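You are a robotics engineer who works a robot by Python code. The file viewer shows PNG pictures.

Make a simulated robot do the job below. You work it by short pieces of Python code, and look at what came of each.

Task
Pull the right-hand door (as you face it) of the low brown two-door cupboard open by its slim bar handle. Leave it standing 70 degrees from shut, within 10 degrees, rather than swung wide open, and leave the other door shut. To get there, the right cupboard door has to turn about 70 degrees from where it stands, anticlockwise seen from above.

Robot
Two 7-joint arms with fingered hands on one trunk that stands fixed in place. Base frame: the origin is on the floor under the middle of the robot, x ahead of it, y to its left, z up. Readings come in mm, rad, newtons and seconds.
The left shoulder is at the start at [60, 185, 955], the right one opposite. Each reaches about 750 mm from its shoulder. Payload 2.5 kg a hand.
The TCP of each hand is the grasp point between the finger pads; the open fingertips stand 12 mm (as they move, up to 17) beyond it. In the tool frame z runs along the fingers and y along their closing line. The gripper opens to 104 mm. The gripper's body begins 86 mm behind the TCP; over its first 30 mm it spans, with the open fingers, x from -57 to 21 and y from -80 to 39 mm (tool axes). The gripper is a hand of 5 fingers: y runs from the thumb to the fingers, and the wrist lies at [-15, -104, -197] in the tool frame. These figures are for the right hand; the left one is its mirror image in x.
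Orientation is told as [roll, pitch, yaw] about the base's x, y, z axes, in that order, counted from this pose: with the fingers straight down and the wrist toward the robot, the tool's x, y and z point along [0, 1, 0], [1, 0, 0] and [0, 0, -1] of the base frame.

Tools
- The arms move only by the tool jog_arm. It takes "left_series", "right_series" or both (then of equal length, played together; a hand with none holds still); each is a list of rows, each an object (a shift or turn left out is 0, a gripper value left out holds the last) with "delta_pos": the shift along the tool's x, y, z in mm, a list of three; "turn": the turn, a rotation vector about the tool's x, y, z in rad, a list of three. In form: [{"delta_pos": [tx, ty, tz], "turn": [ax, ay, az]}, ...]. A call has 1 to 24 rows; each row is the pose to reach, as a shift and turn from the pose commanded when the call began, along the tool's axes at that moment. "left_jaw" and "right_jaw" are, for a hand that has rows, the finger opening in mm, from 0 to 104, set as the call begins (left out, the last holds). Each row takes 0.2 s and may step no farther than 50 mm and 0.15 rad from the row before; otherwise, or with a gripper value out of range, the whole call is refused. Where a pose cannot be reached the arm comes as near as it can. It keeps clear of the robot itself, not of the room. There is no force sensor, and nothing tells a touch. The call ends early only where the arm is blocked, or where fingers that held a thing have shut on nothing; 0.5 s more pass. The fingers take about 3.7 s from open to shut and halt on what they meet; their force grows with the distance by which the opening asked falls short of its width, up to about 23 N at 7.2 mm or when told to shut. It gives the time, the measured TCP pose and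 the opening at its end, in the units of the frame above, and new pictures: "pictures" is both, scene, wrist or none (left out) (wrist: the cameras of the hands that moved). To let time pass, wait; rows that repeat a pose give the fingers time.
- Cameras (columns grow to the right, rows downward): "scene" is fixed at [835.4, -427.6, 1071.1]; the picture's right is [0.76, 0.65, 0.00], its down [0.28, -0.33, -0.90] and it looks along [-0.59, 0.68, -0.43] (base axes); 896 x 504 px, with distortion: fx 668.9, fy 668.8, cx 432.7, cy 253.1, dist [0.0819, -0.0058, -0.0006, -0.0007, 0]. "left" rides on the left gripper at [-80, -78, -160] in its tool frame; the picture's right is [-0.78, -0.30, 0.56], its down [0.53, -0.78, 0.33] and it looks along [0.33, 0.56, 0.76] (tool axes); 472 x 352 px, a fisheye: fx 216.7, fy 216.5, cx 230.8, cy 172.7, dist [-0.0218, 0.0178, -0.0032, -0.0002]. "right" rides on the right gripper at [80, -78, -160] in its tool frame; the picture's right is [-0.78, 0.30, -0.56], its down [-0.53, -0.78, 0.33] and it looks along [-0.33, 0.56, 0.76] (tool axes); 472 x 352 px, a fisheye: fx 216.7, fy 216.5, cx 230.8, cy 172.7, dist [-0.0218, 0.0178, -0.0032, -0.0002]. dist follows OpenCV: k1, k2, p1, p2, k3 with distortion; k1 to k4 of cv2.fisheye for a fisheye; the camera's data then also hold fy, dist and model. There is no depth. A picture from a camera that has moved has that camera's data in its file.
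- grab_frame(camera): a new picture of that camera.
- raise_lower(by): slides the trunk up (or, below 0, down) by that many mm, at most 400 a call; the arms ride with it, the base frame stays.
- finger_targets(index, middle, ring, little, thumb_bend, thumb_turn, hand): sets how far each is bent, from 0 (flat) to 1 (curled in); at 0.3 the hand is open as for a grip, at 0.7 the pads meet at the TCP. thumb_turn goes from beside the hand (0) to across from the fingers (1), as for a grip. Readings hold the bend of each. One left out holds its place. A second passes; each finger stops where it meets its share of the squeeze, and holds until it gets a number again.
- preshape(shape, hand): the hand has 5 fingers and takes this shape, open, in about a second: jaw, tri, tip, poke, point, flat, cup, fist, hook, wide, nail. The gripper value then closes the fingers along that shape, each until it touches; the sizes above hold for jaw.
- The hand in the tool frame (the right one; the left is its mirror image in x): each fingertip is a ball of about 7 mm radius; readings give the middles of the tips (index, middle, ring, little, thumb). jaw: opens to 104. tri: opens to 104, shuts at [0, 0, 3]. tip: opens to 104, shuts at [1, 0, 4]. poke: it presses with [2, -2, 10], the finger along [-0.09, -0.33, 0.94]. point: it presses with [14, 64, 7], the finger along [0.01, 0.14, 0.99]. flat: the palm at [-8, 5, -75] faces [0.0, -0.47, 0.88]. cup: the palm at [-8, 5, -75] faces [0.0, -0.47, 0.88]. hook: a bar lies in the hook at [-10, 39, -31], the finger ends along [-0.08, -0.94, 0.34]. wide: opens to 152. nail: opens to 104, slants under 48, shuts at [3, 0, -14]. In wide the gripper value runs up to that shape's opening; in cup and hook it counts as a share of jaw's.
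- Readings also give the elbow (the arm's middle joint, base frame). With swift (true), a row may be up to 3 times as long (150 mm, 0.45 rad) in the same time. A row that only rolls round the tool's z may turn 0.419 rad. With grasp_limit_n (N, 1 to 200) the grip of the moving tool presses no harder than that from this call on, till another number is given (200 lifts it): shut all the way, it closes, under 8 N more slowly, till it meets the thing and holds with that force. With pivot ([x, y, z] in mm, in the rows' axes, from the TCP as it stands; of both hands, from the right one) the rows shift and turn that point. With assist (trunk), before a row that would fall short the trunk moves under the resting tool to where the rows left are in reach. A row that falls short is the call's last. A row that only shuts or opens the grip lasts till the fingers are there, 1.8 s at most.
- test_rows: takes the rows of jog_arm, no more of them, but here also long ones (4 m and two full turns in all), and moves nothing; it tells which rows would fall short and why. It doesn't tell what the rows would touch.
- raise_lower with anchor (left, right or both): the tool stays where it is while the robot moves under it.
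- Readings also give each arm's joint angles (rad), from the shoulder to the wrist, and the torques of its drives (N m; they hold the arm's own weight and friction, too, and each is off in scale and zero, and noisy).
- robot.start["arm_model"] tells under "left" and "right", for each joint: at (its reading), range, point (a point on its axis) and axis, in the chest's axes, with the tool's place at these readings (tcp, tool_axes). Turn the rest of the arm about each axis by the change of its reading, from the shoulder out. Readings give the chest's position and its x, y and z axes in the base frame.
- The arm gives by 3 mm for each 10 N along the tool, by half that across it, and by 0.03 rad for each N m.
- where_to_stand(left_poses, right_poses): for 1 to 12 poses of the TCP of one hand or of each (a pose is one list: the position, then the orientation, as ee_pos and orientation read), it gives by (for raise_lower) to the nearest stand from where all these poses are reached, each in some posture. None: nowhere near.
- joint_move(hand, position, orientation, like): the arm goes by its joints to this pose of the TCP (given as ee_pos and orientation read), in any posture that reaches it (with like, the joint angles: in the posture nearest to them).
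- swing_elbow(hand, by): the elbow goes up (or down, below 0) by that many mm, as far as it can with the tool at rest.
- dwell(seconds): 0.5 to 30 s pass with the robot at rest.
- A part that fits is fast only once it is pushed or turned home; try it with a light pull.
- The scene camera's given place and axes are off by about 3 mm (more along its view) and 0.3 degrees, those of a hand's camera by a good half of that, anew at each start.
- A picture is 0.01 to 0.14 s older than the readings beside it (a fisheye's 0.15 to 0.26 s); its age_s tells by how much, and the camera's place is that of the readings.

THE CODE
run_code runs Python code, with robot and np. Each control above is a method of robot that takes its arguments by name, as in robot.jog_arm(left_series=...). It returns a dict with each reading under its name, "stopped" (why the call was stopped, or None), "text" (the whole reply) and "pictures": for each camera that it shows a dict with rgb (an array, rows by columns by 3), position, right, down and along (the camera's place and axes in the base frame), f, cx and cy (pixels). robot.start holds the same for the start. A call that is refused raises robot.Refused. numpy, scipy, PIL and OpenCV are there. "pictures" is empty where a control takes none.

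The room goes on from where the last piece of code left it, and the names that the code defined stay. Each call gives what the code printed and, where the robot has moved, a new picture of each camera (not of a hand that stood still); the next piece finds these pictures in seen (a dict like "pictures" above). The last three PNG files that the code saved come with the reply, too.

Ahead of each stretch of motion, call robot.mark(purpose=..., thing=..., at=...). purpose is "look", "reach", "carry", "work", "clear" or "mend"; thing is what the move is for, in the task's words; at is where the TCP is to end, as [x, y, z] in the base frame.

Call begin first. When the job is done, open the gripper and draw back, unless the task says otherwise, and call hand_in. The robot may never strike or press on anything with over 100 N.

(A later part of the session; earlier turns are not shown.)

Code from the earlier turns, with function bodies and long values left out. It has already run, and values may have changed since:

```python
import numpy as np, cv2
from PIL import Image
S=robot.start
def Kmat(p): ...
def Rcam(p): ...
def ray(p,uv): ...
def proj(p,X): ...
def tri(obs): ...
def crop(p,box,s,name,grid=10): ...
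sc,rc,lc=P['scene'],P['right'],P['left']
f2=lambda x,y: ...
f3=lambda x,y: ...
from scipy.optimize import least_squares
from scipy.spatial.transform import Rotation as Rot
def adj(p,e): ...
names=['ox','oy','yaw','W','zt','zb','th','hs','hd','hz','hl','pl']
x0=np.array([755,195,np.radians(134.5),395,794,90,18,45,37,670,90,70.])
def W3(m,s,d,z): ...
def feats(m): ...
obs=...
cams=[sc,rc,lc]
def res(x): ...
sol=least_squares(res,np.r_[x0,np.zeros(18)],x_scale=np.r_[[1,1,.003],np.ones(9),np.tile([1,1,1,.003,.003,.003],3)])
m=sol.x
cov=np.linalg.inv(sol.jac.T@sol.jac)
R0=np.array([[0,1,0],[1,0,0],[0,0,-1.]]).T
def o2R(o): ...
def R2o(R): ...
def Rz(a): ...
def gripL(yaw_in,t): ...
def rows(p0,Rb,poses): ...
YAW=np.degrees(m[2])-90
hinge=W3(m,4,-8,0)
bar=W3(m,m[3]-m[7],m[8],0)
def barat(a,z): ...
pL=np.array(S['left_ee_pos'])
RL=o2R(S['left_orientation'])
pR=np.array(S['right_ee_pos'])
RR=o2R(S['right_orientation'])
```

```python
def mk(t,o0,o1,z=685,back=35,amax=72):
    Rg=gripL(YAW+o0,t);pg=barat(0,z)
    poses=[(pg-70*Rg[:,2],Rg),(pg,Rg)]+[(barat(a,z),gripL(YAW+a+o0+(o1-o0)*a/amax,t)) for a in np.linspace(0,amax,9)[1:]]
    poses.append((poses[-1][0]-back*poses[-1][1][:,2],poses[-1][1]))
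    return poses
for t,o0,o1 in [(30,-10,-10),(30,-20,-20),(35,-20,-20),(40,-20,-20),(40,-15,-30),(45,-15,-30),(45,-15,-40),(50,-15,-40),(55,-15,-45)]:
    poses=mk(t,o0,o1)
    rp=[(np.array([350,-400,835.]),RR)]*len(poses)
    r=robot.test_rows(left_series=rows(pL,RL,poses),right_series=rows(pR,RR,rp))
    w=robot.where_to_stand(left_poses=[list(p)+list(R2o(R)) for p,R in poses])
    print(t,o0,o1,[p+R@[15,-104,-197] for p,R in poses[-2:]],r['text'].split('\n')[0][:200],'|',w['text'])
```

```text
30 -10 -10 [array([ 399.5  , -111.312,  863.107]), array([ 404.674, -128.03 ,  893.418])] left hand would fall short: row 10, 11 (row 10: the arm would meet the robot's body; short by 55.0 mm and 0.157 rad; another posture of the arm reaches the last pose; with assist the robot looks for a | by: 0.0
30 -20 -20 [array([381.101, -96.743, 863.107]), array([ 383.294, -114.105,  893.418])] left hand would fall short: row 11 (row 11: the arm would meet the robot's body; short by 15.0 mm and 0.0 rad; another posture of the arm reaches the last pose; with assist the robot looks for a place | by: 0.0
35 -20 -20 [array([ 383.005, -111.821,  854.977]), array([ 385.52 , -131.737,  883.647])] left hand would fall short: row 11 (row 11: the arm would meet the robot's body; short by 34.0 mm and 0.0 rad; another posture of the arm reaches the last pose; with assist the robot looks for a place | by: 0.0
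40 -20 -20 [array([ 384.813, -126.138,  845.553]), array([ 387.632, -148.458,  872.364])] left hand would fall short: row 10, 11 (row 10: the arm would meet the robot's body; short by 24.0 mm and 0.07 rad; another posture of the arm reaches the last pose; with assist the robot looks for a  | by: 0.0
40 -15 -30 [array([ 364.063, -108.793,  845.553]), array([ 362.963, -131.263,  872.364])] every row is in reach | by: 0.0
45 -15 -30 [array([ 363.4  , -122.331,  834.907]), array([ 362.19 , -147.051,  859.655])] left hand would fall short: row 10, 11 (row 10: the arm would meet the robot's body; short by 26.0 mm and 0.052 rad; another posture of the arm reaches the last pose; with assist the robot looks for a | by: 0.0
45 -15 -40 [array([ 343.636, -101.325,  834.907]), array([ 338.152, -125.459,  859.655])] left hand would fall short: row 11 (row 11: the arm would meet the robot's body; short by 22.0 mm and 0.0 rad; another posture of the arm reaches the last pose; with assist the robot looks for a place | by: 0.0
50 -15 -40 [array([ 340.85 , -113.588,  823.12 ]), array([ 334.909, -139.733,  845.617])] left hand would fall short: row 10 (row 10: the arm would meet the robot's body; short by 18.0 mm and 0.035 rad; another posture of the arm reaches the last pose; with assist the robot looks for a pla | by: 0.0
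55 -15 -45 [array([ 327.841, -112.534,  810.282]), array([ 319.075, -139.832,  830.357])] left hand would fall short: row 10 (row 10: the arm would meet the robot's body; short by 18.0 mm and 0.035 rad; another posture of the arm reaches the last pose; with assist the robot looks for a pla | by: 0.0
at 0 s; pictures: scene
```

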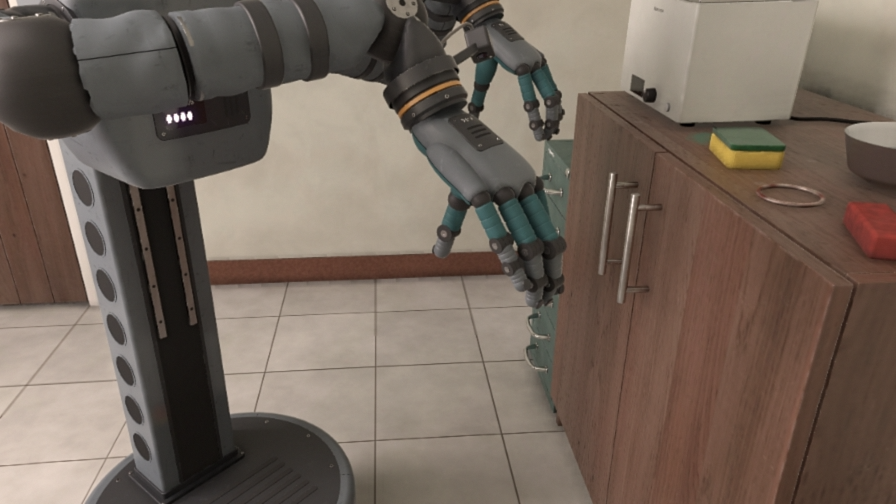

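```python
AM=S['arm_model'];CP=np.array(S['chest position']);CA=np.array(S['chest axes']).T
def fk(h,q,dz=0):
    a=AM[h];R=np.eye(3);t=np.zeros(3);pts=[]
    for i in range(7):
        p=np.array(a['point'][i]);ax=np.array(a['axis'][i]);ax=ax/np.linalg.norm(ax)
        pts.append(R@p+t)
        Ri=Rot.from_rotvec(ax*(q[i]-a['at'][i])).as_matrix()
        t=t+R@(p-Ri@p);R=R@Ri
    tcp=R@np.array(a['tcp'])+t;Rt=R@np.array(a['tool_axes']).T
    o=CP+[0,0,dz]
    return CA@tcp+o,CA@Rt,[CA@p+o for p in pts]
def ik(h,p,R,q0,ez=None,dz=0):
    lo,hi=np.array(AM[h]['range']).T
    def f(q):
        pp,RR_,pts=fk(h,q,dz)
        r=list(pp-p)+list(300*Rot.from_matrix(RR_@R.T).as_rotvec())+list(.5*(q-q0))
        if ez is not None: r.append(.1*(pts[3][2]-ez))
        return r
    s=least_squares(f,np.clip(q0,lo+1e-3,hi-1e-3),bounds=(lo,hi))
    return s.x,np.linalg.norm(f(s.x)[:6]),fk(h,s.x,dz)[2][3]
qL=np.array(S['left_joint angles'])
print(fk('left',qL)[:2])
for cfg in [(40,-15,-30),(50,-5,-25)]:
  for ez in (None,880,950):
    q=qL.copy();print(cfg,ez)
    for p,R in mk(*cfg):
        q,e,el=ik('left',p,R,q,ez);print('  ',q,round(e,1),el)
```

```text
(array([309.515, 339.387, 836.685]), array([[ 0.   ,  1.   ,  0.002],
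       [ 1.   , -0.   ,  0.002],
       [ 0.002,  0.002, -1.   ]]))
(40, -15, -30) None
   [-0.302  1.091  0.481  1.916  1.401 -0.957 -1.226] 0.0 [ 41.897 429.529 838.077]
   [-0.013  0.998  0.189  1.63   1.39  -0.913 -1.442] 0.0 [ 77.384 414.786 811.269]
   [-0.167  0.853  0.294  1.965  1.011 -0.968 -1.058] 0.0 [ 49.635 392.94  780.593]
   [-0.17   0.674  0.225  2.215  0.635 -1.126 -0.773] 0.0 [ 43.539 357.768 746.164]
   [-0.101  0.479  0.025  2.367  0.25  -1.323 -0.589] 0.0 [ 55.424 310.726 714.501]
   [-0.009  0.27  -0.24   2.39  -0.149 -1.493 -0.477] 0.0 [ 76.669 253.153 692.986]
   [ 0.085  0.071 -0.475  2.279 -0.497 -1.602 -0.365] 0.0 [100.236 195.774 687.168]
   [ 0.19  -0.113 -0.618  2.057 -0.737 -1.669 -0.222] 0.0 [126.031 143.791 695.57 ]
   [ 0.32  -0.29  -0.667  1.747 -0.878 -1.706 -0.045] 0.0 [154.863  96.692 717.396]
   [ 0.561 -0.401 -0.712  1.335 -0.83  -1.777  0.232] 0.0 [202.078  68.201 756.699]
   [ 0.717 -0.401 -0.829  1.272 -0.665 -1.904  0.313] 0.0 [229.409  66.665 780.604]
(40, -15, -30) 880
   [-0.525  1.245  0.551  1.916  1.504 -0.772 -1.197] 0.0 [ 36.088 444.986 879.953]
   [-0.054  1.3   -0.077  1.63   1.662 -0.594 -1.422] 0.0 [ 75.53  445.546 879.855]
   [-0.368  1.288  0.146  1.965  1.048 -0.561 -0.711] 0.0 [ 51.978 445.928 879.901]
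   [-0.26   1.306 -0.068  2.215  0.508 -0.747 -0.076] 0.0 [ 60.409 446.032 879.866]
   [ 0.461  1.289 -0.895  2.367  0.222 -1.093  0.356] 0.0 [110.951 440.81  879.447]
   [ 1.061  1.039 -1.555  2.39   0.167 -1.482  0.676] 0.0 [194.384 408.395 879.688]
   [ 1.237  0.699 -1.72   2.279  0.272 -1.769  0.913] 0.0 [266.082 344.307 879.922]
   [ 1.287  0.402 -1.727  2.057  0.405 -1.912  1.053] 0.0 [304.825 273.175 879.967]
   [ 1.3    0.149 -1.697  1.747  0.492 -1.951  1.102] 0.0 [319.119 206.356 879.985]
   [ 1.294 -0.096 -1.653  1.335  0.511 -1.914  1.067] 0.0 [315.868 139.974 880.003]
   [ 1.28  -0.175 -1.539  1.272  0.435 -1.978  0.972] 0.0 [311.238 119.043 880.045]
(40, -15, -30) 950
   [-1.152  1.407  0.999  1.916  1.653 -0.546 -1.2  ] 0.1 [ 38.851 454.948 933.585]
   [-1.152  1.653  0.71   1.63   2.229 -0.28  -1.711] 0.0 [ 97.976 453.85  955.144]
   [-1.152  1.553  0.731  1.965  0.876 -0.324 -0.33 ] 0.0 [ 73.478 456.032 944.537]
   [-1.152  1.631  0.657  2.215  0.281 -0.62   0.397] 0.0 [ 91.912 454.631 951.706]
   [-1.152  1.963  0.545  2.367  0.108 -1.007  0.917] 0.3 [169.521 431.44  984.878]
   [-1.152  2.478  0.517  2.391  0.284 -1.308  1.395] 0.5 [ 266.62   344.36  1027.795]
   [-1.152  2.566  0.702  2.356  0.544 -1.358  1.404] 35.4 [ 279.143  322.123 1035.687]
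   [-1.152  2.566  0.852  2.299  0.718 -1.362  1.368] 81.6 [ 279.355  320.331 1038.075]
   [-1.152  2.566  0.949  2.229  0.838 -1.35   1.357] 129.9 [ 279.338  319.309 1039.745]
   [-1.152  2.566  1.012  2.154  0.924 -1.329  1.363] 178.7 [ 279.263  318.722 1040.851]
   [-1.152  2.566  1.097  2.156  0.967 -1.37   1.326] 186.5 [ 279.081  318.016 1042.387]
(50, -5, -25) None
   [-0.802  1.284  0.582  2.143  0.715 -0.543 -0.44 ] 0.0 [ 23.97  447.917 896.9  ]
   [-0.261  1.269  0.013  1.828  0.843 -0.405 -0.668] 0.0 [ 58.301 443.684 872.148]
   [-0.302  0.997  0.122  2.102  0.452 -0.746 -0.468] 0.0 [ 35.56  413.807 810.642]
   [-0.213  0.776 -0.014  2.291  0.138 -1.053 -0.357] 0.0 [ 38.353 374.62  761.791]
   [-0.092  0.535 -0.243  2.37  -0.189 -1.324 -0.324] 0.0 [ 57.505 319.313 719.136]
   [ 0.02   0.293 -0.478  2.321 -0.519 -1.518 -0.3  ] 0.0 [ 82.67  255.021 693.933]
   [ 0.126  0.075 -0.651  2.153 -0.78  -1.645 -0.234] 0.0 [109.487 193.793 688.668]
   [ 0.241 -0.127 -0.738  1.891 -0.943 -1.728 -0.119] 0.0 [137.642 138.121 699.82 ]
   [ 0.385 -0.323 -0.742  1.539 -1.025 -1.773  0.045] 0.0 [167.85   87.081 726.957]
   [ 0.748 -0.401 -0.911  1.047 -0.692 -1.913  0.409] 0.0 [233.539  65.682 785.421]
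   [ 1.062 -0.401 -1.283  0.904 -0.099 -2.007  0.67 ] 1.2 [272.867  62.587 842.095]
(50, -5, -25) 880
   [-0.686  1.225  0.514  2.143  0.763 -0.592 -0.54 ] 0.0 [ 21.023 443.193 880.029]
   [-0.261  1.302 -0.015  1.828  0.811 -0.379 -0.606] 0.0 [ 60.391 446.053 879.942]
   [-0.329  1.304 -0.049  2.102  0.247 -0.633  0.012] 0.0 [ 55.156 445.985 879.838]
   [ 0.157  1.321 -0.653  2.291  0.008 -1.007  0.342] 0.0 [ 87.595 444.459 879.613]
   [ 0.927  1.158 -1.516  2.371 -0.043 -1.438  0.599] 0.0 [161.632 425.107 879.472]
   [ 1.209  0.82  -1.813  2.321  0.083 -1.8    0.834] 0.0 [243.588 369.908 879.859]
   [ 1.285  0.497 -1.846  2.153  0.281 -2.     1.01 ] 0.0 [294.642 297.694 879.941]
   [ 1.422  0.197 -1.933  1.89   0.575 -2.007  1.217] 0.5 [324.137 220.185 907.857]
   [ 1.388 -0.028 -1.867  1.538  0.64  -2.007  1.175] 0.3 [323.501 159.131 899.93 ]
   [ 1.287 -0.27  -1.736  1.047  0.518 -1.963  1.002] 0.0 [303.516  94.774 880.075]
   [ 1.263 -0.375 -1.61   0.913  0.389 -1.985  0.887] 0.0 [291.845  68.151 880.08 ]
(50, -5, -25) 950
   [-1.152  1.381  0.847  2.143  0.587 -0.463 -0.221] 0.1 [ 32.    453.82  927.872]
   [-1.152  1.626  0.626  1.828  0.054 -0.224  0.421] 0.0 [ 90.539 454.779 950.693]
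   [-1.152  1.633  0.58   2.102 -0.053 -0.6    0.584] 0.0 [ 91.779 454.634 950.671]
   [-1.152  1.891  0.456  2.291 -0.103 -1.029  0.901] 0.3 [152.118 439.392 976.19 ]
   [-1.152  2.445  0.355  2.372  0.113 -1.404  1.386] 0.8 [ 260.506  353.83  1023.575]
   [-1.152  2.566  0.548  2.386  0.407 -1.485  1.412] 30.2 [ 278.63   324.225 1033.484]
   [-1.152  2.566  0.74   2.358  0.613 -1.505  1.356] 72.3 [ 279.224  321.646 1036.268]
   [-1.152  2.566  0.875  2.303  0.762 -1.502  1.326] 117.8 [ 279.362  320.069 1038.477]
   [-1.152  2.566  0.967  2.234  0.867 -1.484  1.314] 165.0 [ 279.322  319.136 1040.057]
   [-1.152  2.566  1.027  2.161  0.944 -1.455  1.316] 212.7 [ 279.237  318.589 1041.121]
   [-1.152  2.566  1.101  2.161  0.975 -1.48   1.284] 225.5 [ 279.07   317.986 1042.46 ]
at 0 s; pictures: none, as the robot has not moved
```

```python
import re
for z in (685,785):
  for t,o0,o1 in [(40,-15,-25),(40,-15,-30),(40,-15,-35),(40,-20,-35),(40,-20,-40),(43,-20,-35),(45,-20,-35),(45,-20,-40),(37,-20,-30),(37,-20,-35)]:
    Rg=gripL(YAW+o0,t);pg=barat(0,z)
    A=[10,20,30,40,50,55,60,62,64,66,68,70,72,74,76,78,80,82,84]
    poses=[(pg-70*Rg[:,2],Rg),(pg,Rg)]+[(barat(a,z),gripL(YAW+a+o0+(o1-o0)*min(a/70,1),t)) for a in A]
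    rp=[(np.array([350,-400,835.]),RR)]*len(poses)
    r=robot.test_rows(left_series=rows(pL,RL,poses),right_series=rows(pR,RR,rp))
    tx=r['text'].split('\n')[0];mm=re.search(r'row (\d+)',tx)
    print(z,t,o0,o1,'first short at',A[int(mm.group(1))-3] if mm else None,tx[tx.find('('):][:90])
```

```text
685 40 -15 -25 first short at 74 (row 16: the arm would meet the robot's body; short by 11.0 mm and 0.035 rad; no clear pos
685 40 -15 -30 first short at 76 (row 17: the arm would meet the robot's body; short by 8.0 mm and 0.017 rad; no clear post
685 40 -15 -35 first short at 74 (row 16: the arm would meet the robot's body; short by 7.0 mm and 0.017 rad; no clear post
685 40 -20 -35 first short at 78 (row 18: the arm would meet the robot's body; short by 6.0 mm and 0.017 rad; no clear post
685 40 -20 -40 first short at 76 (row 17: the arm would meet the robot's body; short by 12.0 mm and 0.035 rad; no clear pos
685 43 -20 -35 first short at 78 (row 18: the arm would meet the robot's body; short by 8.0 mm and 0.017 rad; no clear post
685 45 -20 -35 first short at 68 (row 13: the arm would meet the robot's body; short by 12.0 mm and 0.035 rad; no clear pos
685 45 -20 -40 first short at 70 (row 14: the arm would meet the robot's body; short by 12.0 mm and 0.017 rad; no clear pos
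685 37 -20 -30 first short at 76 (row 17: the arm would meet the robot's body; short by 12.0 mm and 0.035 rad; no clear pos
685 37 -20 -35 first short at 78 (row 18: the arm would meet the robot's body; short by 12.0 mm and 0.035 rad; no clear pos
785 40 -15 -25 first short at 80 (row 19: joint 2 at its end (1 is at the shoulder); short by 8.0 mm and 0.017 rad; no clea
785 40 -15 -30 first short at 82 (row 20: joint 2 at its end (1 is at the shoulder); short by 10.0 mm and 0.035 rad; no cle
785 40 -15 -35 first short at 84 (row 21: joint 2 at its end (1 is at the shoulder); short by 13.0 mm and 0.035 rad; no cle
785 40 -20 -35 first short at 84 (row 21: joint 2 at its end (1 is at the shoulder); short by 13.0 mm and 0.035 rad; no cle
785 40 -20 -40 first short at 40 (row 6: joint 4 at its end (1 is at the shoulder); short by 31.0 mm and 0.07 rad; no clear
785 43 -20 -35 first short at 30 (row 5: joint 4 at its end (1 is at the shoulder); short by 10.0 mm and 0.017 rad; no clea
785 45 -20 -35 first short at 30 (row 5: joint 4 at its end (1 is at the shoulder); short by 19.0 mm and 0.035 rad; no clea
785 45 -20 -40 first short at 30 (row 5: joint 4 at its end (1 is at the shoulder); short by 16.0 mm and 0.035 rad; no clea
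785 37 -20 -30 first short at 82 (row 20: the arm would meet the robot's body; short by 4.0 mm and 0.017 rad; no clear post
785 37 -20 -35 first short at 84 (row 21: joint 2 at its end (1 is at the shoulder); short by 8.0 mm and 0.017 rad; no clea
at 0 s; pictures: scene
```

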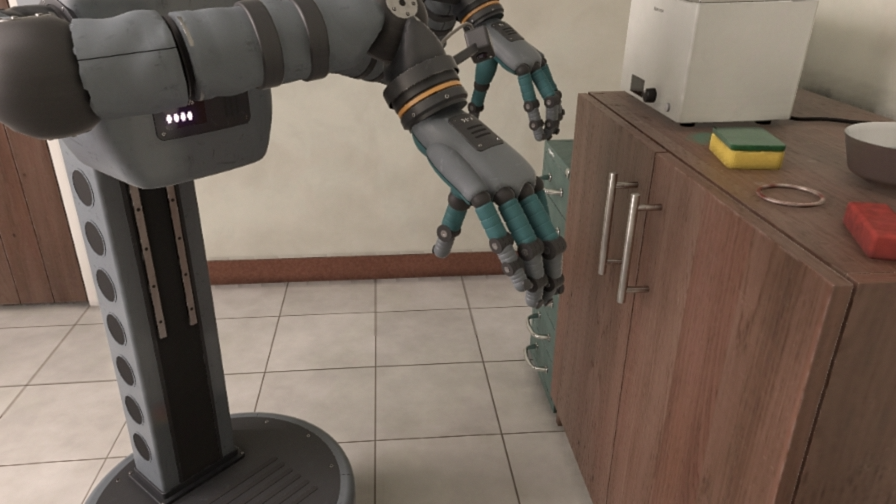

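```python
def onz(p,uv,z):
    o,d=ray(p,uv);return o+d*(z-o[2])/d[2]
print('chair leg',onz(lc,f3(1190,213),0),'stump base',onz(lc,f3(1300,280),0),onz(rc,f3(660,880),0),'bowl',tri([(rc,f3(580,945)),(lc,f3(1365,425))])[0])
for z in(400,500,600):print('stump top if z',z,onz(rc,f3(900,905),z))
T=40;O0=-15;O1=-30;ZG=682;DEEP=3.5
def grip_pose(a,o,z=ZG):
    R=gripL(YAW+a+o,T);an=np.radians(YAW+a+o)
    return barat(a,z)+DEEP*np.array([np.cos(an),np.sin(an),0]),R
pg,Rg=grip_pose(0,O0);ppre=pg-65*Rg[:,2]
ease=lambda s:s*s*(3-2*s)
def lerp(p0,Ra,p1,Rb,s): return p0+(p1-p0)*s,Ra@Rot.from_rotvec(s*Rot.from_matrix(Ra.T@Rb).as_rotvec()).as_matrix()
N=15
Lp=[lerp(pL,RL,ppre,Rg,ease(i/N)) for i in range(1,N+1)]
pRw=np.array([370,-335,825.])
Rp=[lerp(pR,RR,pRw,RR,ease(i/N)) for i in range(1,N+1)]
U=np.array([np.cos(m[2]),np.sin(m[2]),0]);NN=np.array([-U[1],U[0],0]);O=np.array([m[0],m[1],0])
hp=np.array([[-6,59,3],[11,59,4],[28,60,0],[43,57,-19],[0,-60,2],[28,30,0],[43,30,-14],[0,-30,3],[58,40,-60],[58,-30,-110],[58,-80,-130]])
for p,R in Lp:
    X=p+hp@R.T;print(p,'door',round(((X-O)@NN).min()),'bars',round(min(np.linalg.norm(np.c_[(X-b)[:,:2],np.maximum(X[:,2]-751,0)],axis=1).min() for b in(bar,feats(m)['Lt']))))
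print(robot.test_rows(left_series=rows(pL,RL,Lp),right_series=rows(pR,RR,Rp))['text'])
```

```text
chair leg [ 891.736 -493.843    0.   ] stump base [ 642.438 -548.598    0.   ] [ 499.676 -511.328    0.   ] bowl [ 359.799 -357.368  104.283]
stump top if z 400 [ 534.076 -638.962  400.   ]
stump top if z 500 [ 519.366 -510.557  500.   ]
stump top if z 600 [ 504.656 -382.153  600.   ]
[313.239 341.373 833.883] door 138 bars 143
[318.133 343.268 830.175] door 134 bars 137
[325.697 346.197 824.446] door 128 bars 129
[335.444 349.971 817.062] door 121 bars 119
[346.89  354.403 808.391] door 114 bars 107
[359.55  359.304 798.801] door 107 bars 96
[372.937 364.488 788.659] door 100 bars 85
[386.568 369.765 778.334] door 93 bars 75
[399.955 374.949 768.192] door 88 bars 65
[412.615 379.851 758.602] door 81 bars 53
[424.061 384.282 749.931] door 74 bars 44
[433.809 388.057 742.547] door 68 bars 38
[441.372 390.985 736.818] door 64 bars 35
[446.266 392.88  733.11 ] door 62 bars 33
[448.005 393.553 731.793] door 59 bars 32
every row is in reach
left fingertips at the last pose, as now bent (base frame): [[475.0, 340.0, 727.0], [487.0, 346.0, 737.0], [497.0, 351.0, 751.0], [495.0, 353.0, 775.0], [420.0, 443.0, 732.0]]
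right fingertips at the last pose, as now bent (base frame): [[427.0, -329.0, 822.0], [428.0, -346.0, 821.0], [428.0, -363.0, 825.0], [426.0, -378.0, 844.0], [310.0, -335.0, 823.0]]
at 0 s; pictures: scene
```

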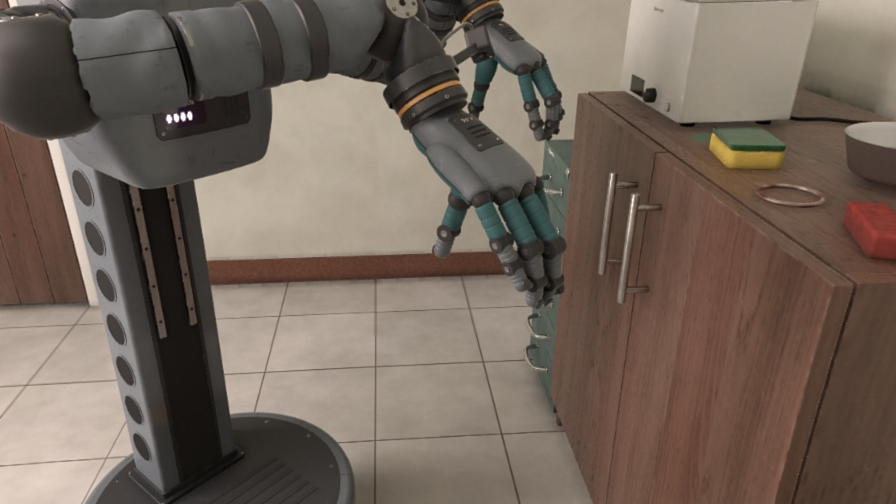

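```python
robot.mark(purpose='reach',thing='slim bar handle of the right cupboard door',at=pg.tolist())
r1=robot.jog_arm(left_series=rows(pL,RL,Lp),right_series=rows(pR,RR,Rp),left_jaw=46,pictures='both')
print(r1['text']);print(ppre,R2o(Rg))
```

```text
time_s: 4.0
left_ee_pos: [448.2, 392.3, 732.6]
left_orientation: [0.701, -0.004, -1.045]
left_finger_gap: 46.1
left_shape: jaw
left_bend: [0.52, 0.52, 0.52, 0.52, 0.51, 1.0]
left_fingertips: [[-5.6, 29.9, 3.9], [12.1, 30.0, 3.7], [26.9, 30.7, 0.1], [42.3, 33.3, -12.0], [-0.4, -31.0, 2.5]]
left_joint angles: [-0.517, 1.262, 0.515, 1.888, 1.527, -0.735, -1.222]
left_joint torques: [3.61, 6.74, 4.94, 1.52, 0.25, 0.81, 0.0]
left_elbow: [37.4, 443.4, 879.8]
right_ee_pos: [369.3, -334.9, 825.6]
right_orientation: [0.001, 0.003, 0.003]
right_finger_gap: 103.6
right_shape: jaw
right_bend: [0.3, 0.3, 0.3, 0.3, 0.3, 0.97]
right_fingertips: [[5.4, 58.1, 2.7], [-10.8, 59.6, 4.3], [-28.0, 58.8, -0.1], [-42.8, 56.4, -19.5], [-0.3, -59.2, 2.2]]
right_joint angles: [1.641, 1.723, -1.34, 2.217, -1.714, 1.25, -2.615]
right_joint torques: [4.58, -0.64, 4.4, -0.11, -0.36, -0.62, 0.04]
right_elbow: [38.0, -454.7, 959.1]
left joints allow a turn about the tool's z of: [4.014, -1.745]
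right joints allow a turn about the tool's z of: [1.047, -0.175]
trunk travel left (down, up): [-510.0, 340.0]
chest position: [1.8, -0.7, 955.5]
chest axes: [[1.0, 0.0, -0.0019], [0.0, 1.0, -0.0001], [0.0019, 0.0001, 1.0]]
[448.005 393.553 731.793] [ 0.698  0.    -1.044]
at 4 s; pictures: scene, right, left
```

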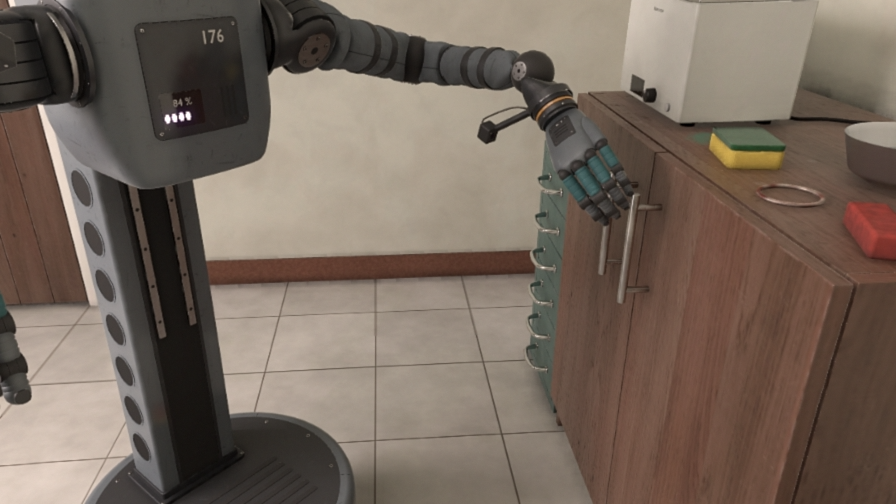

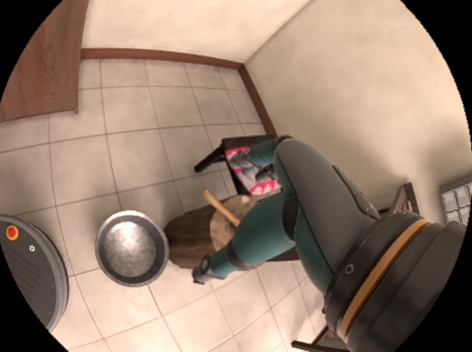

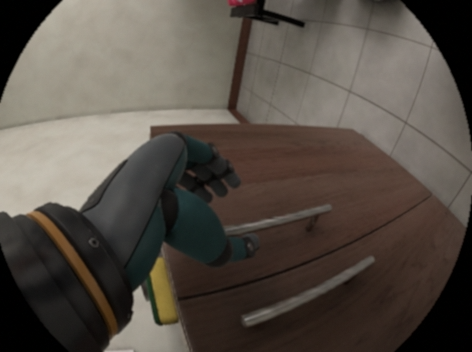

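```python
l1=seen['left'];s1=seen['scene']
def overlay(p,box,s,name,pts):
    crop(p,box,s,name);im=np.array(Image.open(name))
    for k,X in pts.items():
        u,v=proj(p,X)[0];c=(int((u-box[0]+.5)*s),int((v-box[1]+.5)*s))
        cv2.circle(im,c,3,(0,255,0),-1);cv2.putText(im,k,(c[0]+5,c[1]-5),0,.4,(0,255,0),1)
    Image.fromarray(im).save(name)
def tips(r): return {f'f{i}':np.array(r['left_ee_pos'])+o2R(r['left_orientation'])@t for i,t in enumerate(r['left_fingertips'])}
overlay(adj(l1,m[24:30]),(200,170,400,345),6,'a.png',{**feats(m),**tips(r1)})
overlay(adj(s1,m[12:18]),(540,120,700,320),6,'b.png',{**feats(m),**tips(r1)})
overlay(adj(l1,m[24:30]),(130,100,460,345),4,'c.png',{**feats(m),**tips(r1)})
```

```text
at 4 s; pictures: a.png, b.png, c.png
```

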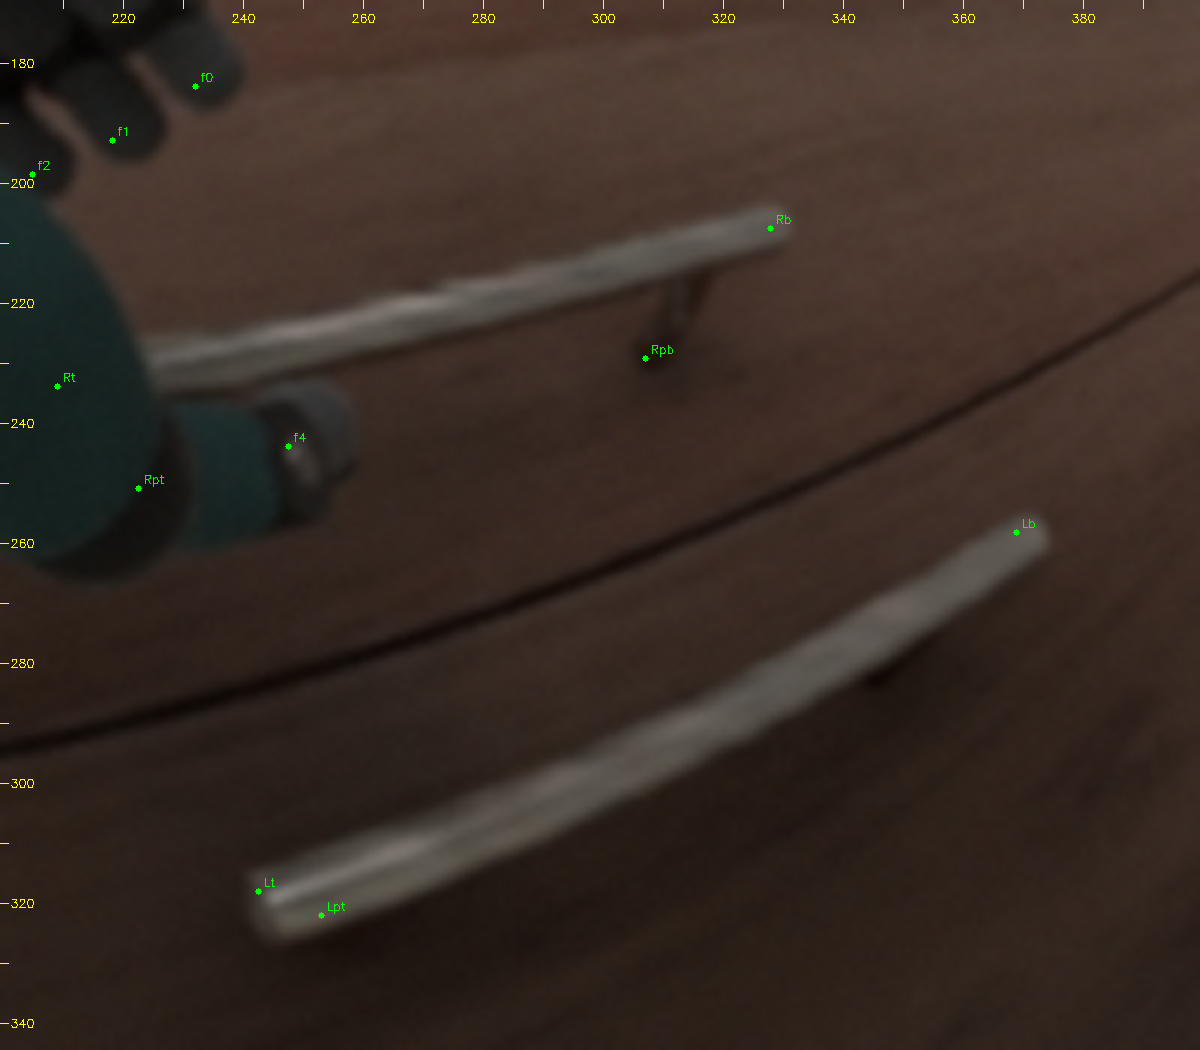

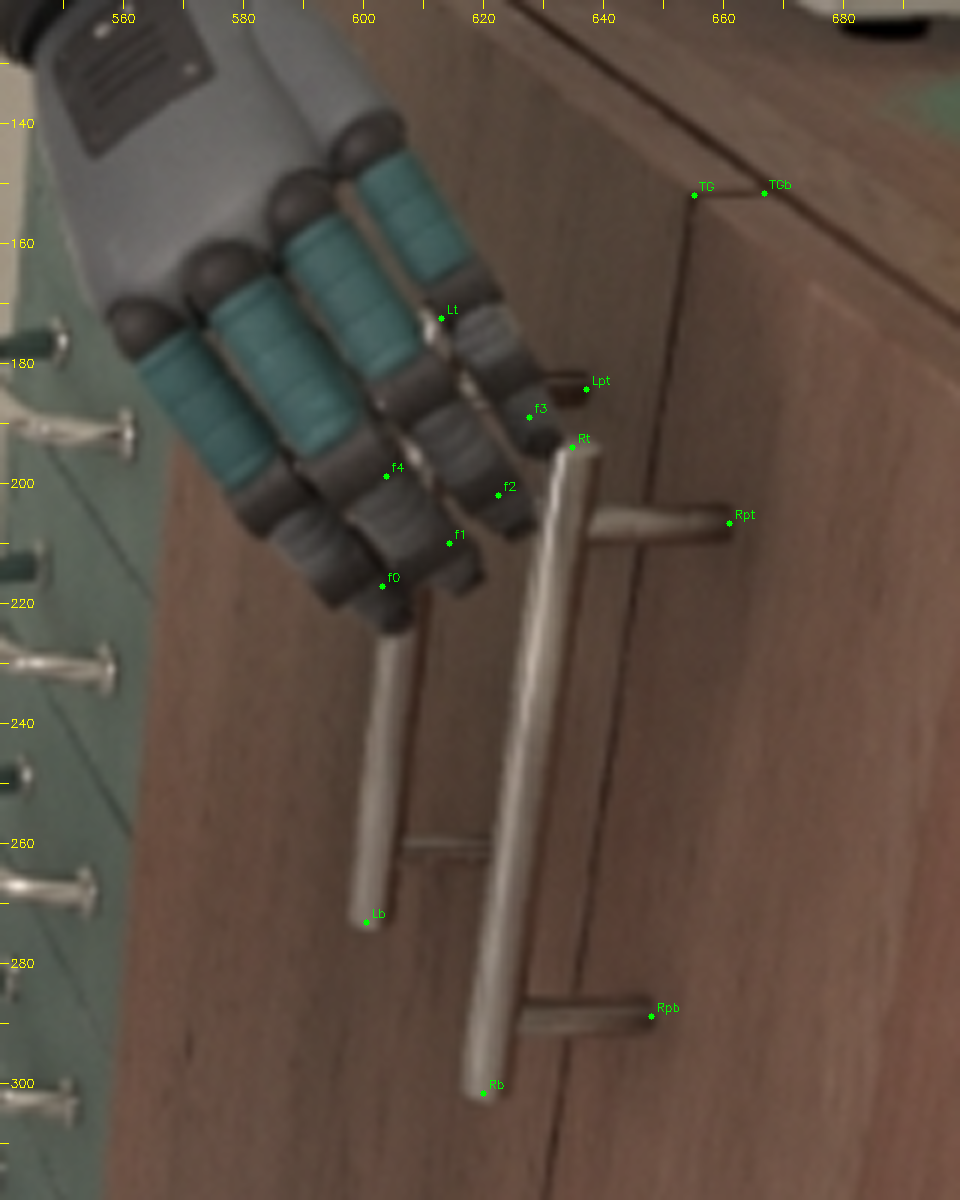

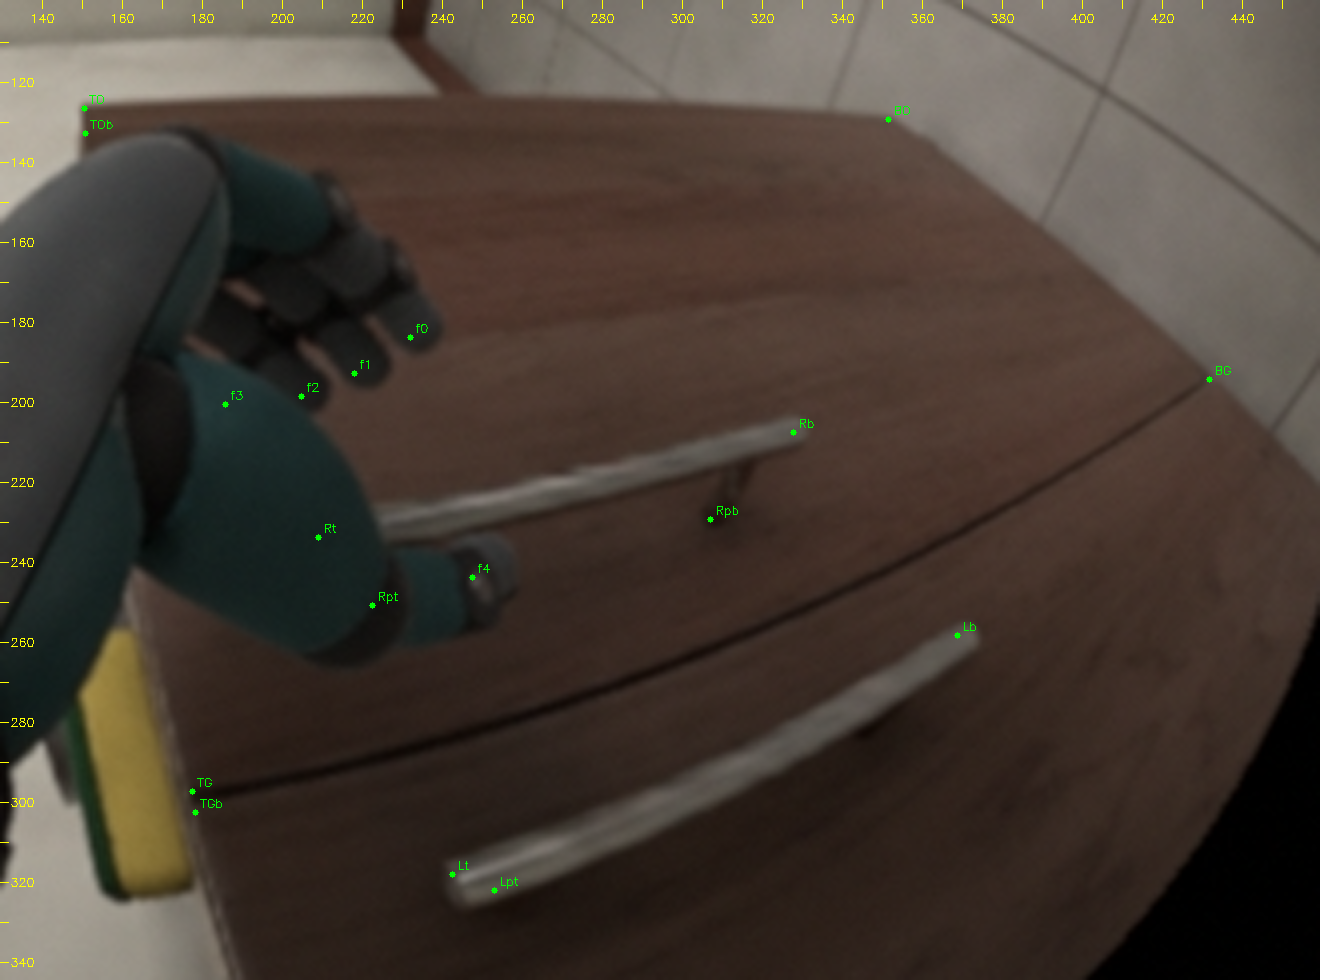

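```python
def adjc(p,e):
    Rc=Rcam(p);return adj(p,np.r_[Rc@e[:3],Rc@e[3:6]])
views=[(sc,0),(rc,1),(lc,2),(l1,2),(s1,0)]
obs2=obs+[(3,'Rb',(329.6,206.5)),(3,'Lb',(371.8,258)),(3,'Lt',(243.2,320.3)),(3,'Rpb',(308.5,229.5)),(3,'TG',(177.7,299.5)),(3,'TO',(150.3,125.6)),(3,'BO',(353,129)),(3,'BG',(432,194.3)),
 (4,'f0',(603.8,220.3)),(4,'f1',(615.7,214)),(4,'f2',(624,205)),(4,'f3',(629,191)),(3,'f0',(233.3,180.8)),(3,'f1',(220.7,190)),(3,'f2',(205.5,196)),(3,'f4',(251,241))]
def res2(x):
    F={**feats(x),**tips(r1)};r=[]
    C=[adjc(c,x[12+6*i:18+6*i]) for c,i in views]
    C[2]=adjc(C[2],x[30:36])
    for i,k,uv in obs2:
        w=1/3 if k=='BL' else (1/1.2 if k[0]=='f' else 1/.7)
        r+=list((proj(C[i],F[k])[0]-uv)*w)
    for i,s in enumerate((1,.65,.65,.4)):
        e=x[12+6*i:18+6*i];r+=list(e[:3]/(3*s))+list(e[3:]/(np.radians(.3)*s))
    return np.array(r)
sol=least_squares(res2,np.r_[m[:12],np.zeros(24)],x_scale=np.r_[[1,1,.003],np.ones(9),np.tile([1,1,1,.003,.003,.003],4)])
m2=sol.x;cov=np.linalg.inv(sol.jac.T@sol.jac)
for n_,v,s in zip(names,m2,np.sqrt(np.diag(cov))): print(n_,round(v,3),round(s,3))
print(np.degrees(m2[2]),m2[12:].reshape(4,6),res2(m2));print(feats(m2)['Rb'],bar)
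```

```text
ox 755.495 1.175
oy 195.19 1.236
yaw 2.36 0.003
W 397.625 1.424
zt 797.131 0.635
zb 86.07 3.975
th 16.622 0.673
hs 46.402 0.398
hd 39.705 0.619
hz 669.045 0.711
hl 84.683 0.495
pl 64.479 0.612
135.2289909462967 [[ 1.125 -3.301  1.329  0.004  0.004  0.001]
 [ 1.181 -0.38  -1.554 -0.     0.001 -0.003]
 [-0.725  3.132  0.417 -0.     0.001 -0.002]
 [-0.307  0.352 -0.321  0.     0.    -0.001]] [-0.338 -0.311 -0.025 -0.101  0.761  0.43   0.07   1.049 -0.515 -0.159 -0.187  0.019 -0.257 -0.276 -0.202 -0.186 -0.121 -0.881 -0.3   -0.09   0.386  0.252
  0.38   0.513  0.464  0.303  0.188 -0.826  0.212  0.263 -0.069  0.985 -0.136 -0.278  0.387 -0.657  0.39  -0.401 -0.335  0.812 -0.237  0.298  0.343  0.749
 -0.255  0.356  0.37  -0.038 -0.089 -0.31  -0.15  -0.803  0.008  0.236 -1.072 -0.133  1.041 -0.454  0.379 -0.341 -0.113 -1.169 -0.225 -0.327 -0.119  0.659
  0.574  0.415 -0.649  0.297  0.888  0.085 -0.885  0.179  0.375 -1.1    0.443  0.846  0.717  0.283  0.606 -0.195 -0.797 -0.124  0.231 -0.758 -0.372  1.606
  0.214 -0.146  0.34  -0.63  -0.256  0.293 -0.267  0.112  0.058 -0.247]
[478.189 414.36  584.362] [481.091 412.808   0.   ]
at 4 s; pictures: none, as the robot has not moved
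```

```python
m=m2;YAW=np.degrees(m[2])-90
hinge=W3(m,4,-8,0); bar=W3(m,m[3]-m[7],m[8],0)
U=np.array([np.cos(m[2]),np.sin(m[2]),0]);NN=np.array([-U[1],U[0],0]);O=np.array([m[0],m[1],0])
cp,cR=ppre.copy(),Rg.copy()
pg,Rg=grip_pose(0,O0,683)
for O1 in(-25,-30,-35):
    A=[10,20,30,40,50,55,60,62,64,66,68,70,72,74,76,78,80]
    poses=[(pg,Rg)]+[grip_pose(a,O0+(O1-O0)*min(a/70,1),683) for a in A]
    tx=robot.test_rows(left_series=rows(cp,cR,poses))['text'].split('\n')[0];mm=re.search(r'row (\d+)',tx)
    print(O1,A[int(mm.group(1))-2] if mm else None,tx[:200])
print(pg,cR.T@(pg-cp))
X=pg+np.array([[-6,13,4],[11,7,4],[27,8,0],[42,10,-12],[0,-14,3],[0,-31,3]])@Rg.T
print((X-O)@NN-7,X[:,2])
```

```text
-25 72 left hand would fall short: row 14, 15, 16, 17, 18 (row 14: the arm would meet the robot's body; short by 10.0 mm and 0.035 rad; no clear posture reaches the last pose from here; it does with the tool
-30 72 left hand would fall short: row 14, 17, 18 (row 14: the arm would meet the robot's body; short by 6.0 mm and 0.017 rad; the last pose is in reach with the trunk moved by -100.0 mm; with assist the rob
-35 74 left hand would fall short: row 15 (row 15: the arm would meet the robot's body; short by 6.0 mm and 0.017 rad; another posture of the arm reaches the last pose; with assist the robot looks for a plac
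[481.213 416.122 683.   ] [-0.681 -2.802 63.123]
[34.645 20.513 11.416  8.286 23.838 19.438] [676.079 687.006 700.355 719.19  680.702 680.702]
at 4 s; pictures: scene
```

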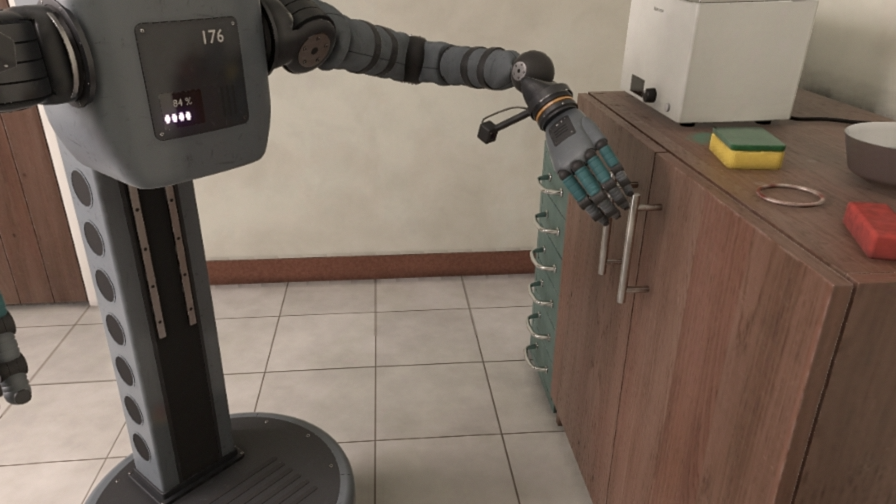

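```python
robot.mark(purpose='reach',thing='slim bar handle of the right cupboard door',at=pg.tolist())
Lp=[lerp(cp,cR,pg,Rg,ease(i/6)) for i in range(1,7)]
r2=robot.jog_arm(left_series=rows(cp,cR,Lp))
print(r2['stopped'],r2['left_ee_pos'],r2['left_fingertips'],r2['left_joint torques'])
cp,cR=pg.copy(),Rg.copy()
if r2['stopped'] is None and np.linalg.norm(np.array(r2['left_ee_pos'])-pg)<4:
    r3=robot.jog_arm(left_series=[{'delta_pos':[0,0,0]}],left_jaw=0,pictures='both')
    print(r3['text'])
    overlay(adjc(r3['pictures']['left'],m[24:30]),(150,130,350,305),6,'a.png',{**feats(m),**tips(r3)})
    overlay(adjc(r3['pictures']['scene'],m[12:18]),(540,120,700,320),6,'b.png',{**feats(m),**tips(r3)})
```

```text
None [482.2, 413.8, 684.5] [[-5.6, 29.9, 3.9], [12.1, 30.0, 3.7], [26.9, 30.7, 0.1], [42.3, 33.3, -12.0], [-0.4, -31.0, 2.5]] [4.68, 8.68, 5.05, 1.38, 0.21, 0.79, 0.07]
time_s: 8.3
left_ee_pos: [483.5, 416.3, 683.1]
left_orientation: [0.707, -0.005, -1.048]
left_finger_gap: 3.1
left_shape: jaw
left_bend: [0.71, 0.72, 0.71, 0.71, 0.69, 1.0]
left_fingertips: [[-2.4, 6.5, 2.2], [11.0, 1.2, 1.0], [27.0, 2.6, 1.9], [40.0, 5.3, -11.4], [-0.2, -3.5, 0.5]]
left_joint angles: [-0.054, 1.337, -0.119, 1.62, 1.737, -0.546, -1.473]
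left_joint torques: [5.31, 7.81, 4.52, 1.95, 0.67, 0.4, 0.3]
left_elbow: [75.2, 445.9, 889.3]
right_ee_pos: [369.4, -334.5, 825.6]
right_orientation: [-0.001, 0.003, 0.003]
right_finger_gap: 103.6
right_shape: jaw
right_bend: [0.3, 0.3, 0.3, 0.3, 0.3, 0.97]
right_fingertips: [[5.4, 58.1, 2.7], [-10.8, 59.6, 4.3], [-28.0, 58.8, -0.1], [-42.8, 56.4, -19.5], [-0.3, -59.2, 2.2]]
right_joint angles: [1.641, 1.724, -1.34, 2.218, -1.712, 1.25, -2.615]
right_joint torques: [4.66, 0.34, 4.38, -0.03, -0.35, -0.64, 0.02]
right_elbow: [38.0, -454.7, 959.1]
left joints allow a turn about the tool's z of: [3.491, -0.175]
trunk travel left (down, up): [-510.0, 340.0]
chest position: [2.3, -0.2, 955.6]
chest axes: [[1.0, 0.0, -0.0024], [0.0, 1.0, -0.0006], [0.0024, 0.0006, 1.0]]
at 8 s; pictures: scene, left, a.png, b.png
```

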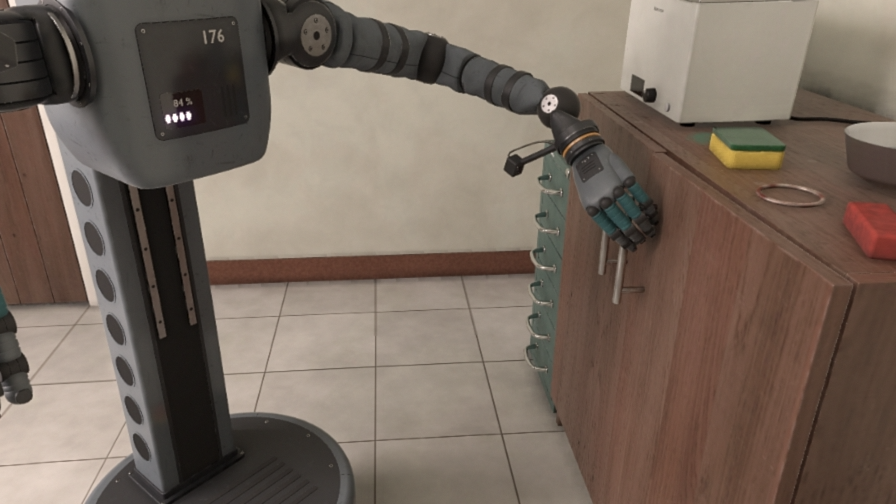

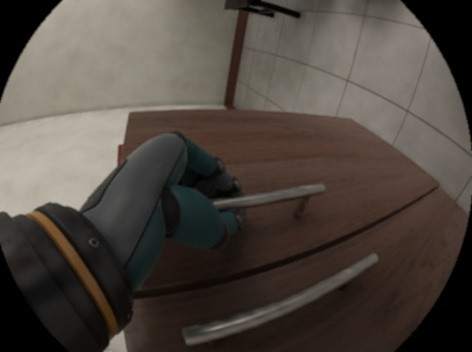

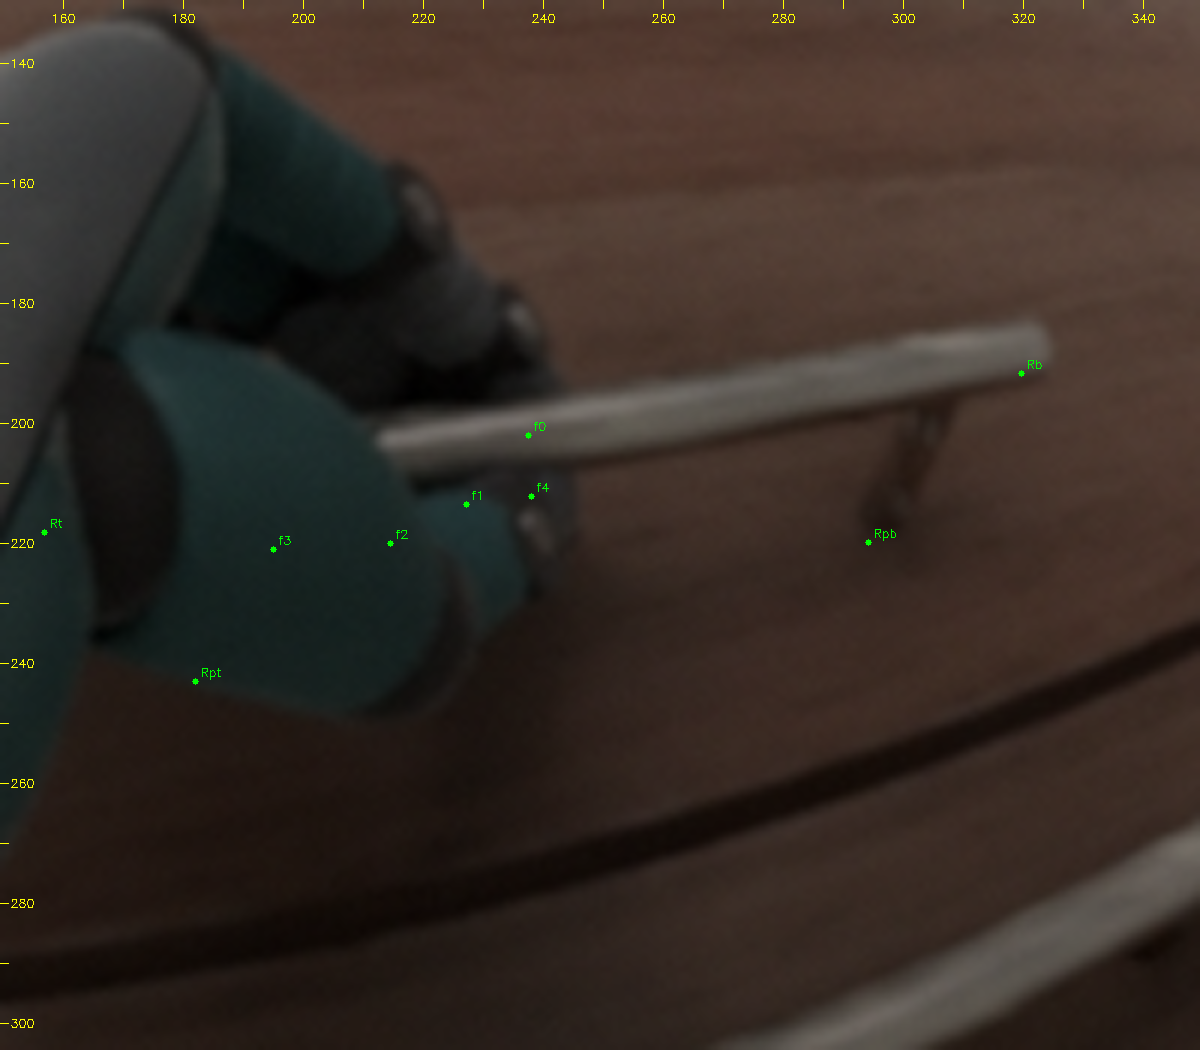

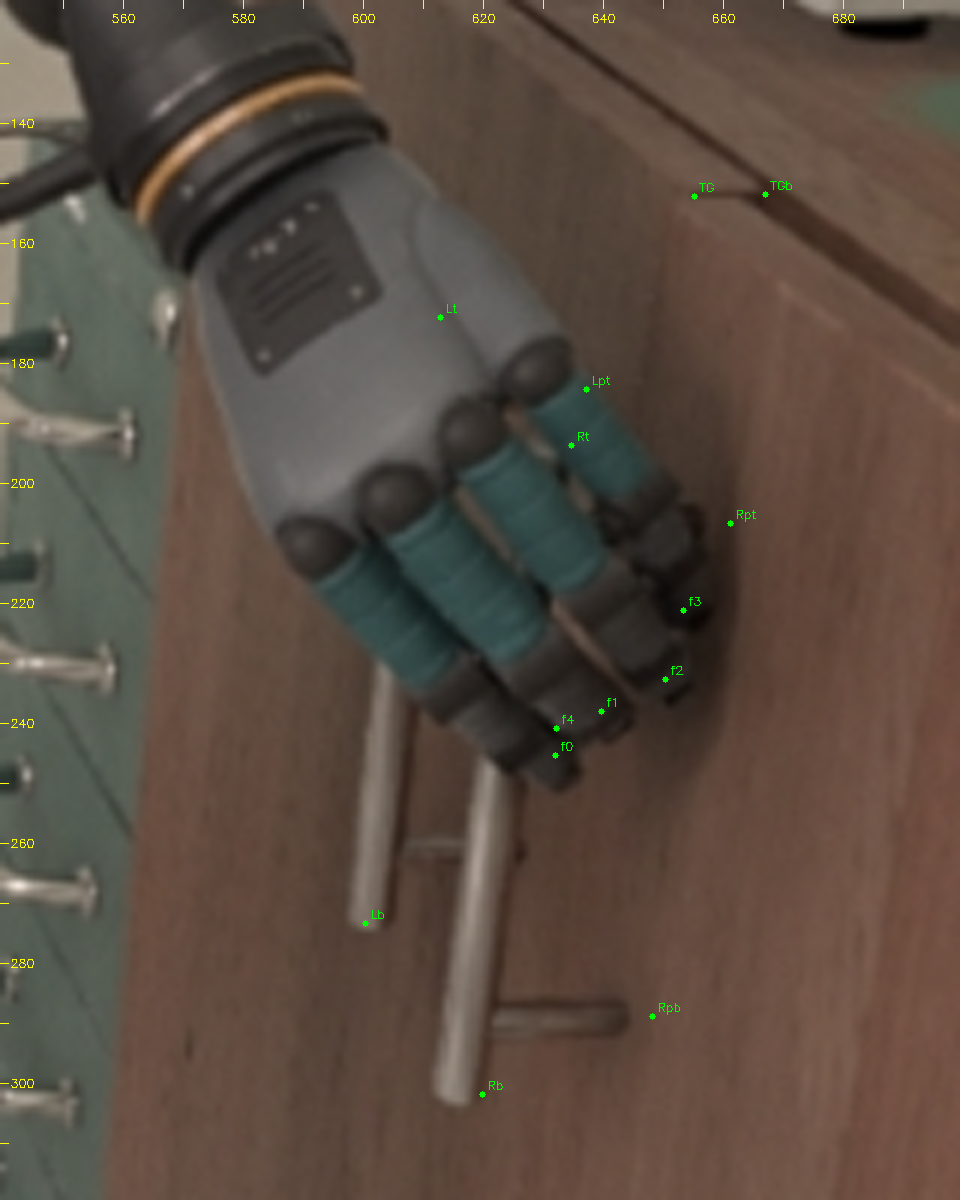

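```python
s3=adjc(r3['pictures']['scene'],m[12:18]);l3=adjc(r3['pictures']['left'],m[24:30])
F=feats(m)
def rot(X,a,h=None):
    h=hinge if h is None else h
    return h+Rz(a)@(X-h)
a0=least_squares(lambda a:np.r_[proj(s3,rot(F['Rb'],a[0]))[0]-(615.2,302.5),proj(s3,rot(F['Rpb'],a[0]))[0]-(643.3,289),proj(l3,rot(F['Rb'],a[0]))[0]-(322.6,186.8)],[1.]).x[0]
pm,Rm=np.array(r3['left_ee_pos']),o2R(r3['left_orientation'])
an=np.radians(YAW+O0);I=np.array([np.cos(an),np.sin(an),0])
print(a0,(barat(a0,683)-pm)@I,(barat(a0,683)-pm)@Rm[:,1],(barat(a0,683)-cp)@I,(barat(a0,683)-cp)@cR[:,1])
bt=cR.T@(barat(a0,683)-cp)
def pull_pose(a,O1,z=683):
    s=(a-a0)/(70-a0)
    R=gripL(YAW+O0+s*(70+O1-O0),T);return barat(a,z)-R@bt,R
for O1 in(-28,-32,-36,-40):
    A=[10,20,30,40,50,55,60,62,64,66,68,70,72,74,76,78,80]
    poses=[pull_pose(a,O1) for a in A]
    tx=robot.test_rows(left_series=rows(cp,cR,poses))['text'].split('\n')[0];mm=re.search(r'row (\d+)',tx)
    print(O1,A[int(mm.group(1))-1] if mm else None,tx[:200])
```

```text
1.1732009775491694 -12.151165008005185 1.9117999600834066 -10.085766317916807 2.8512140459667172
-28 None every row is in reach
-32 None every row is in reach
-36 None every row is in reach
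-40 None every row is in reach
at 8 s; pictures: scene
```

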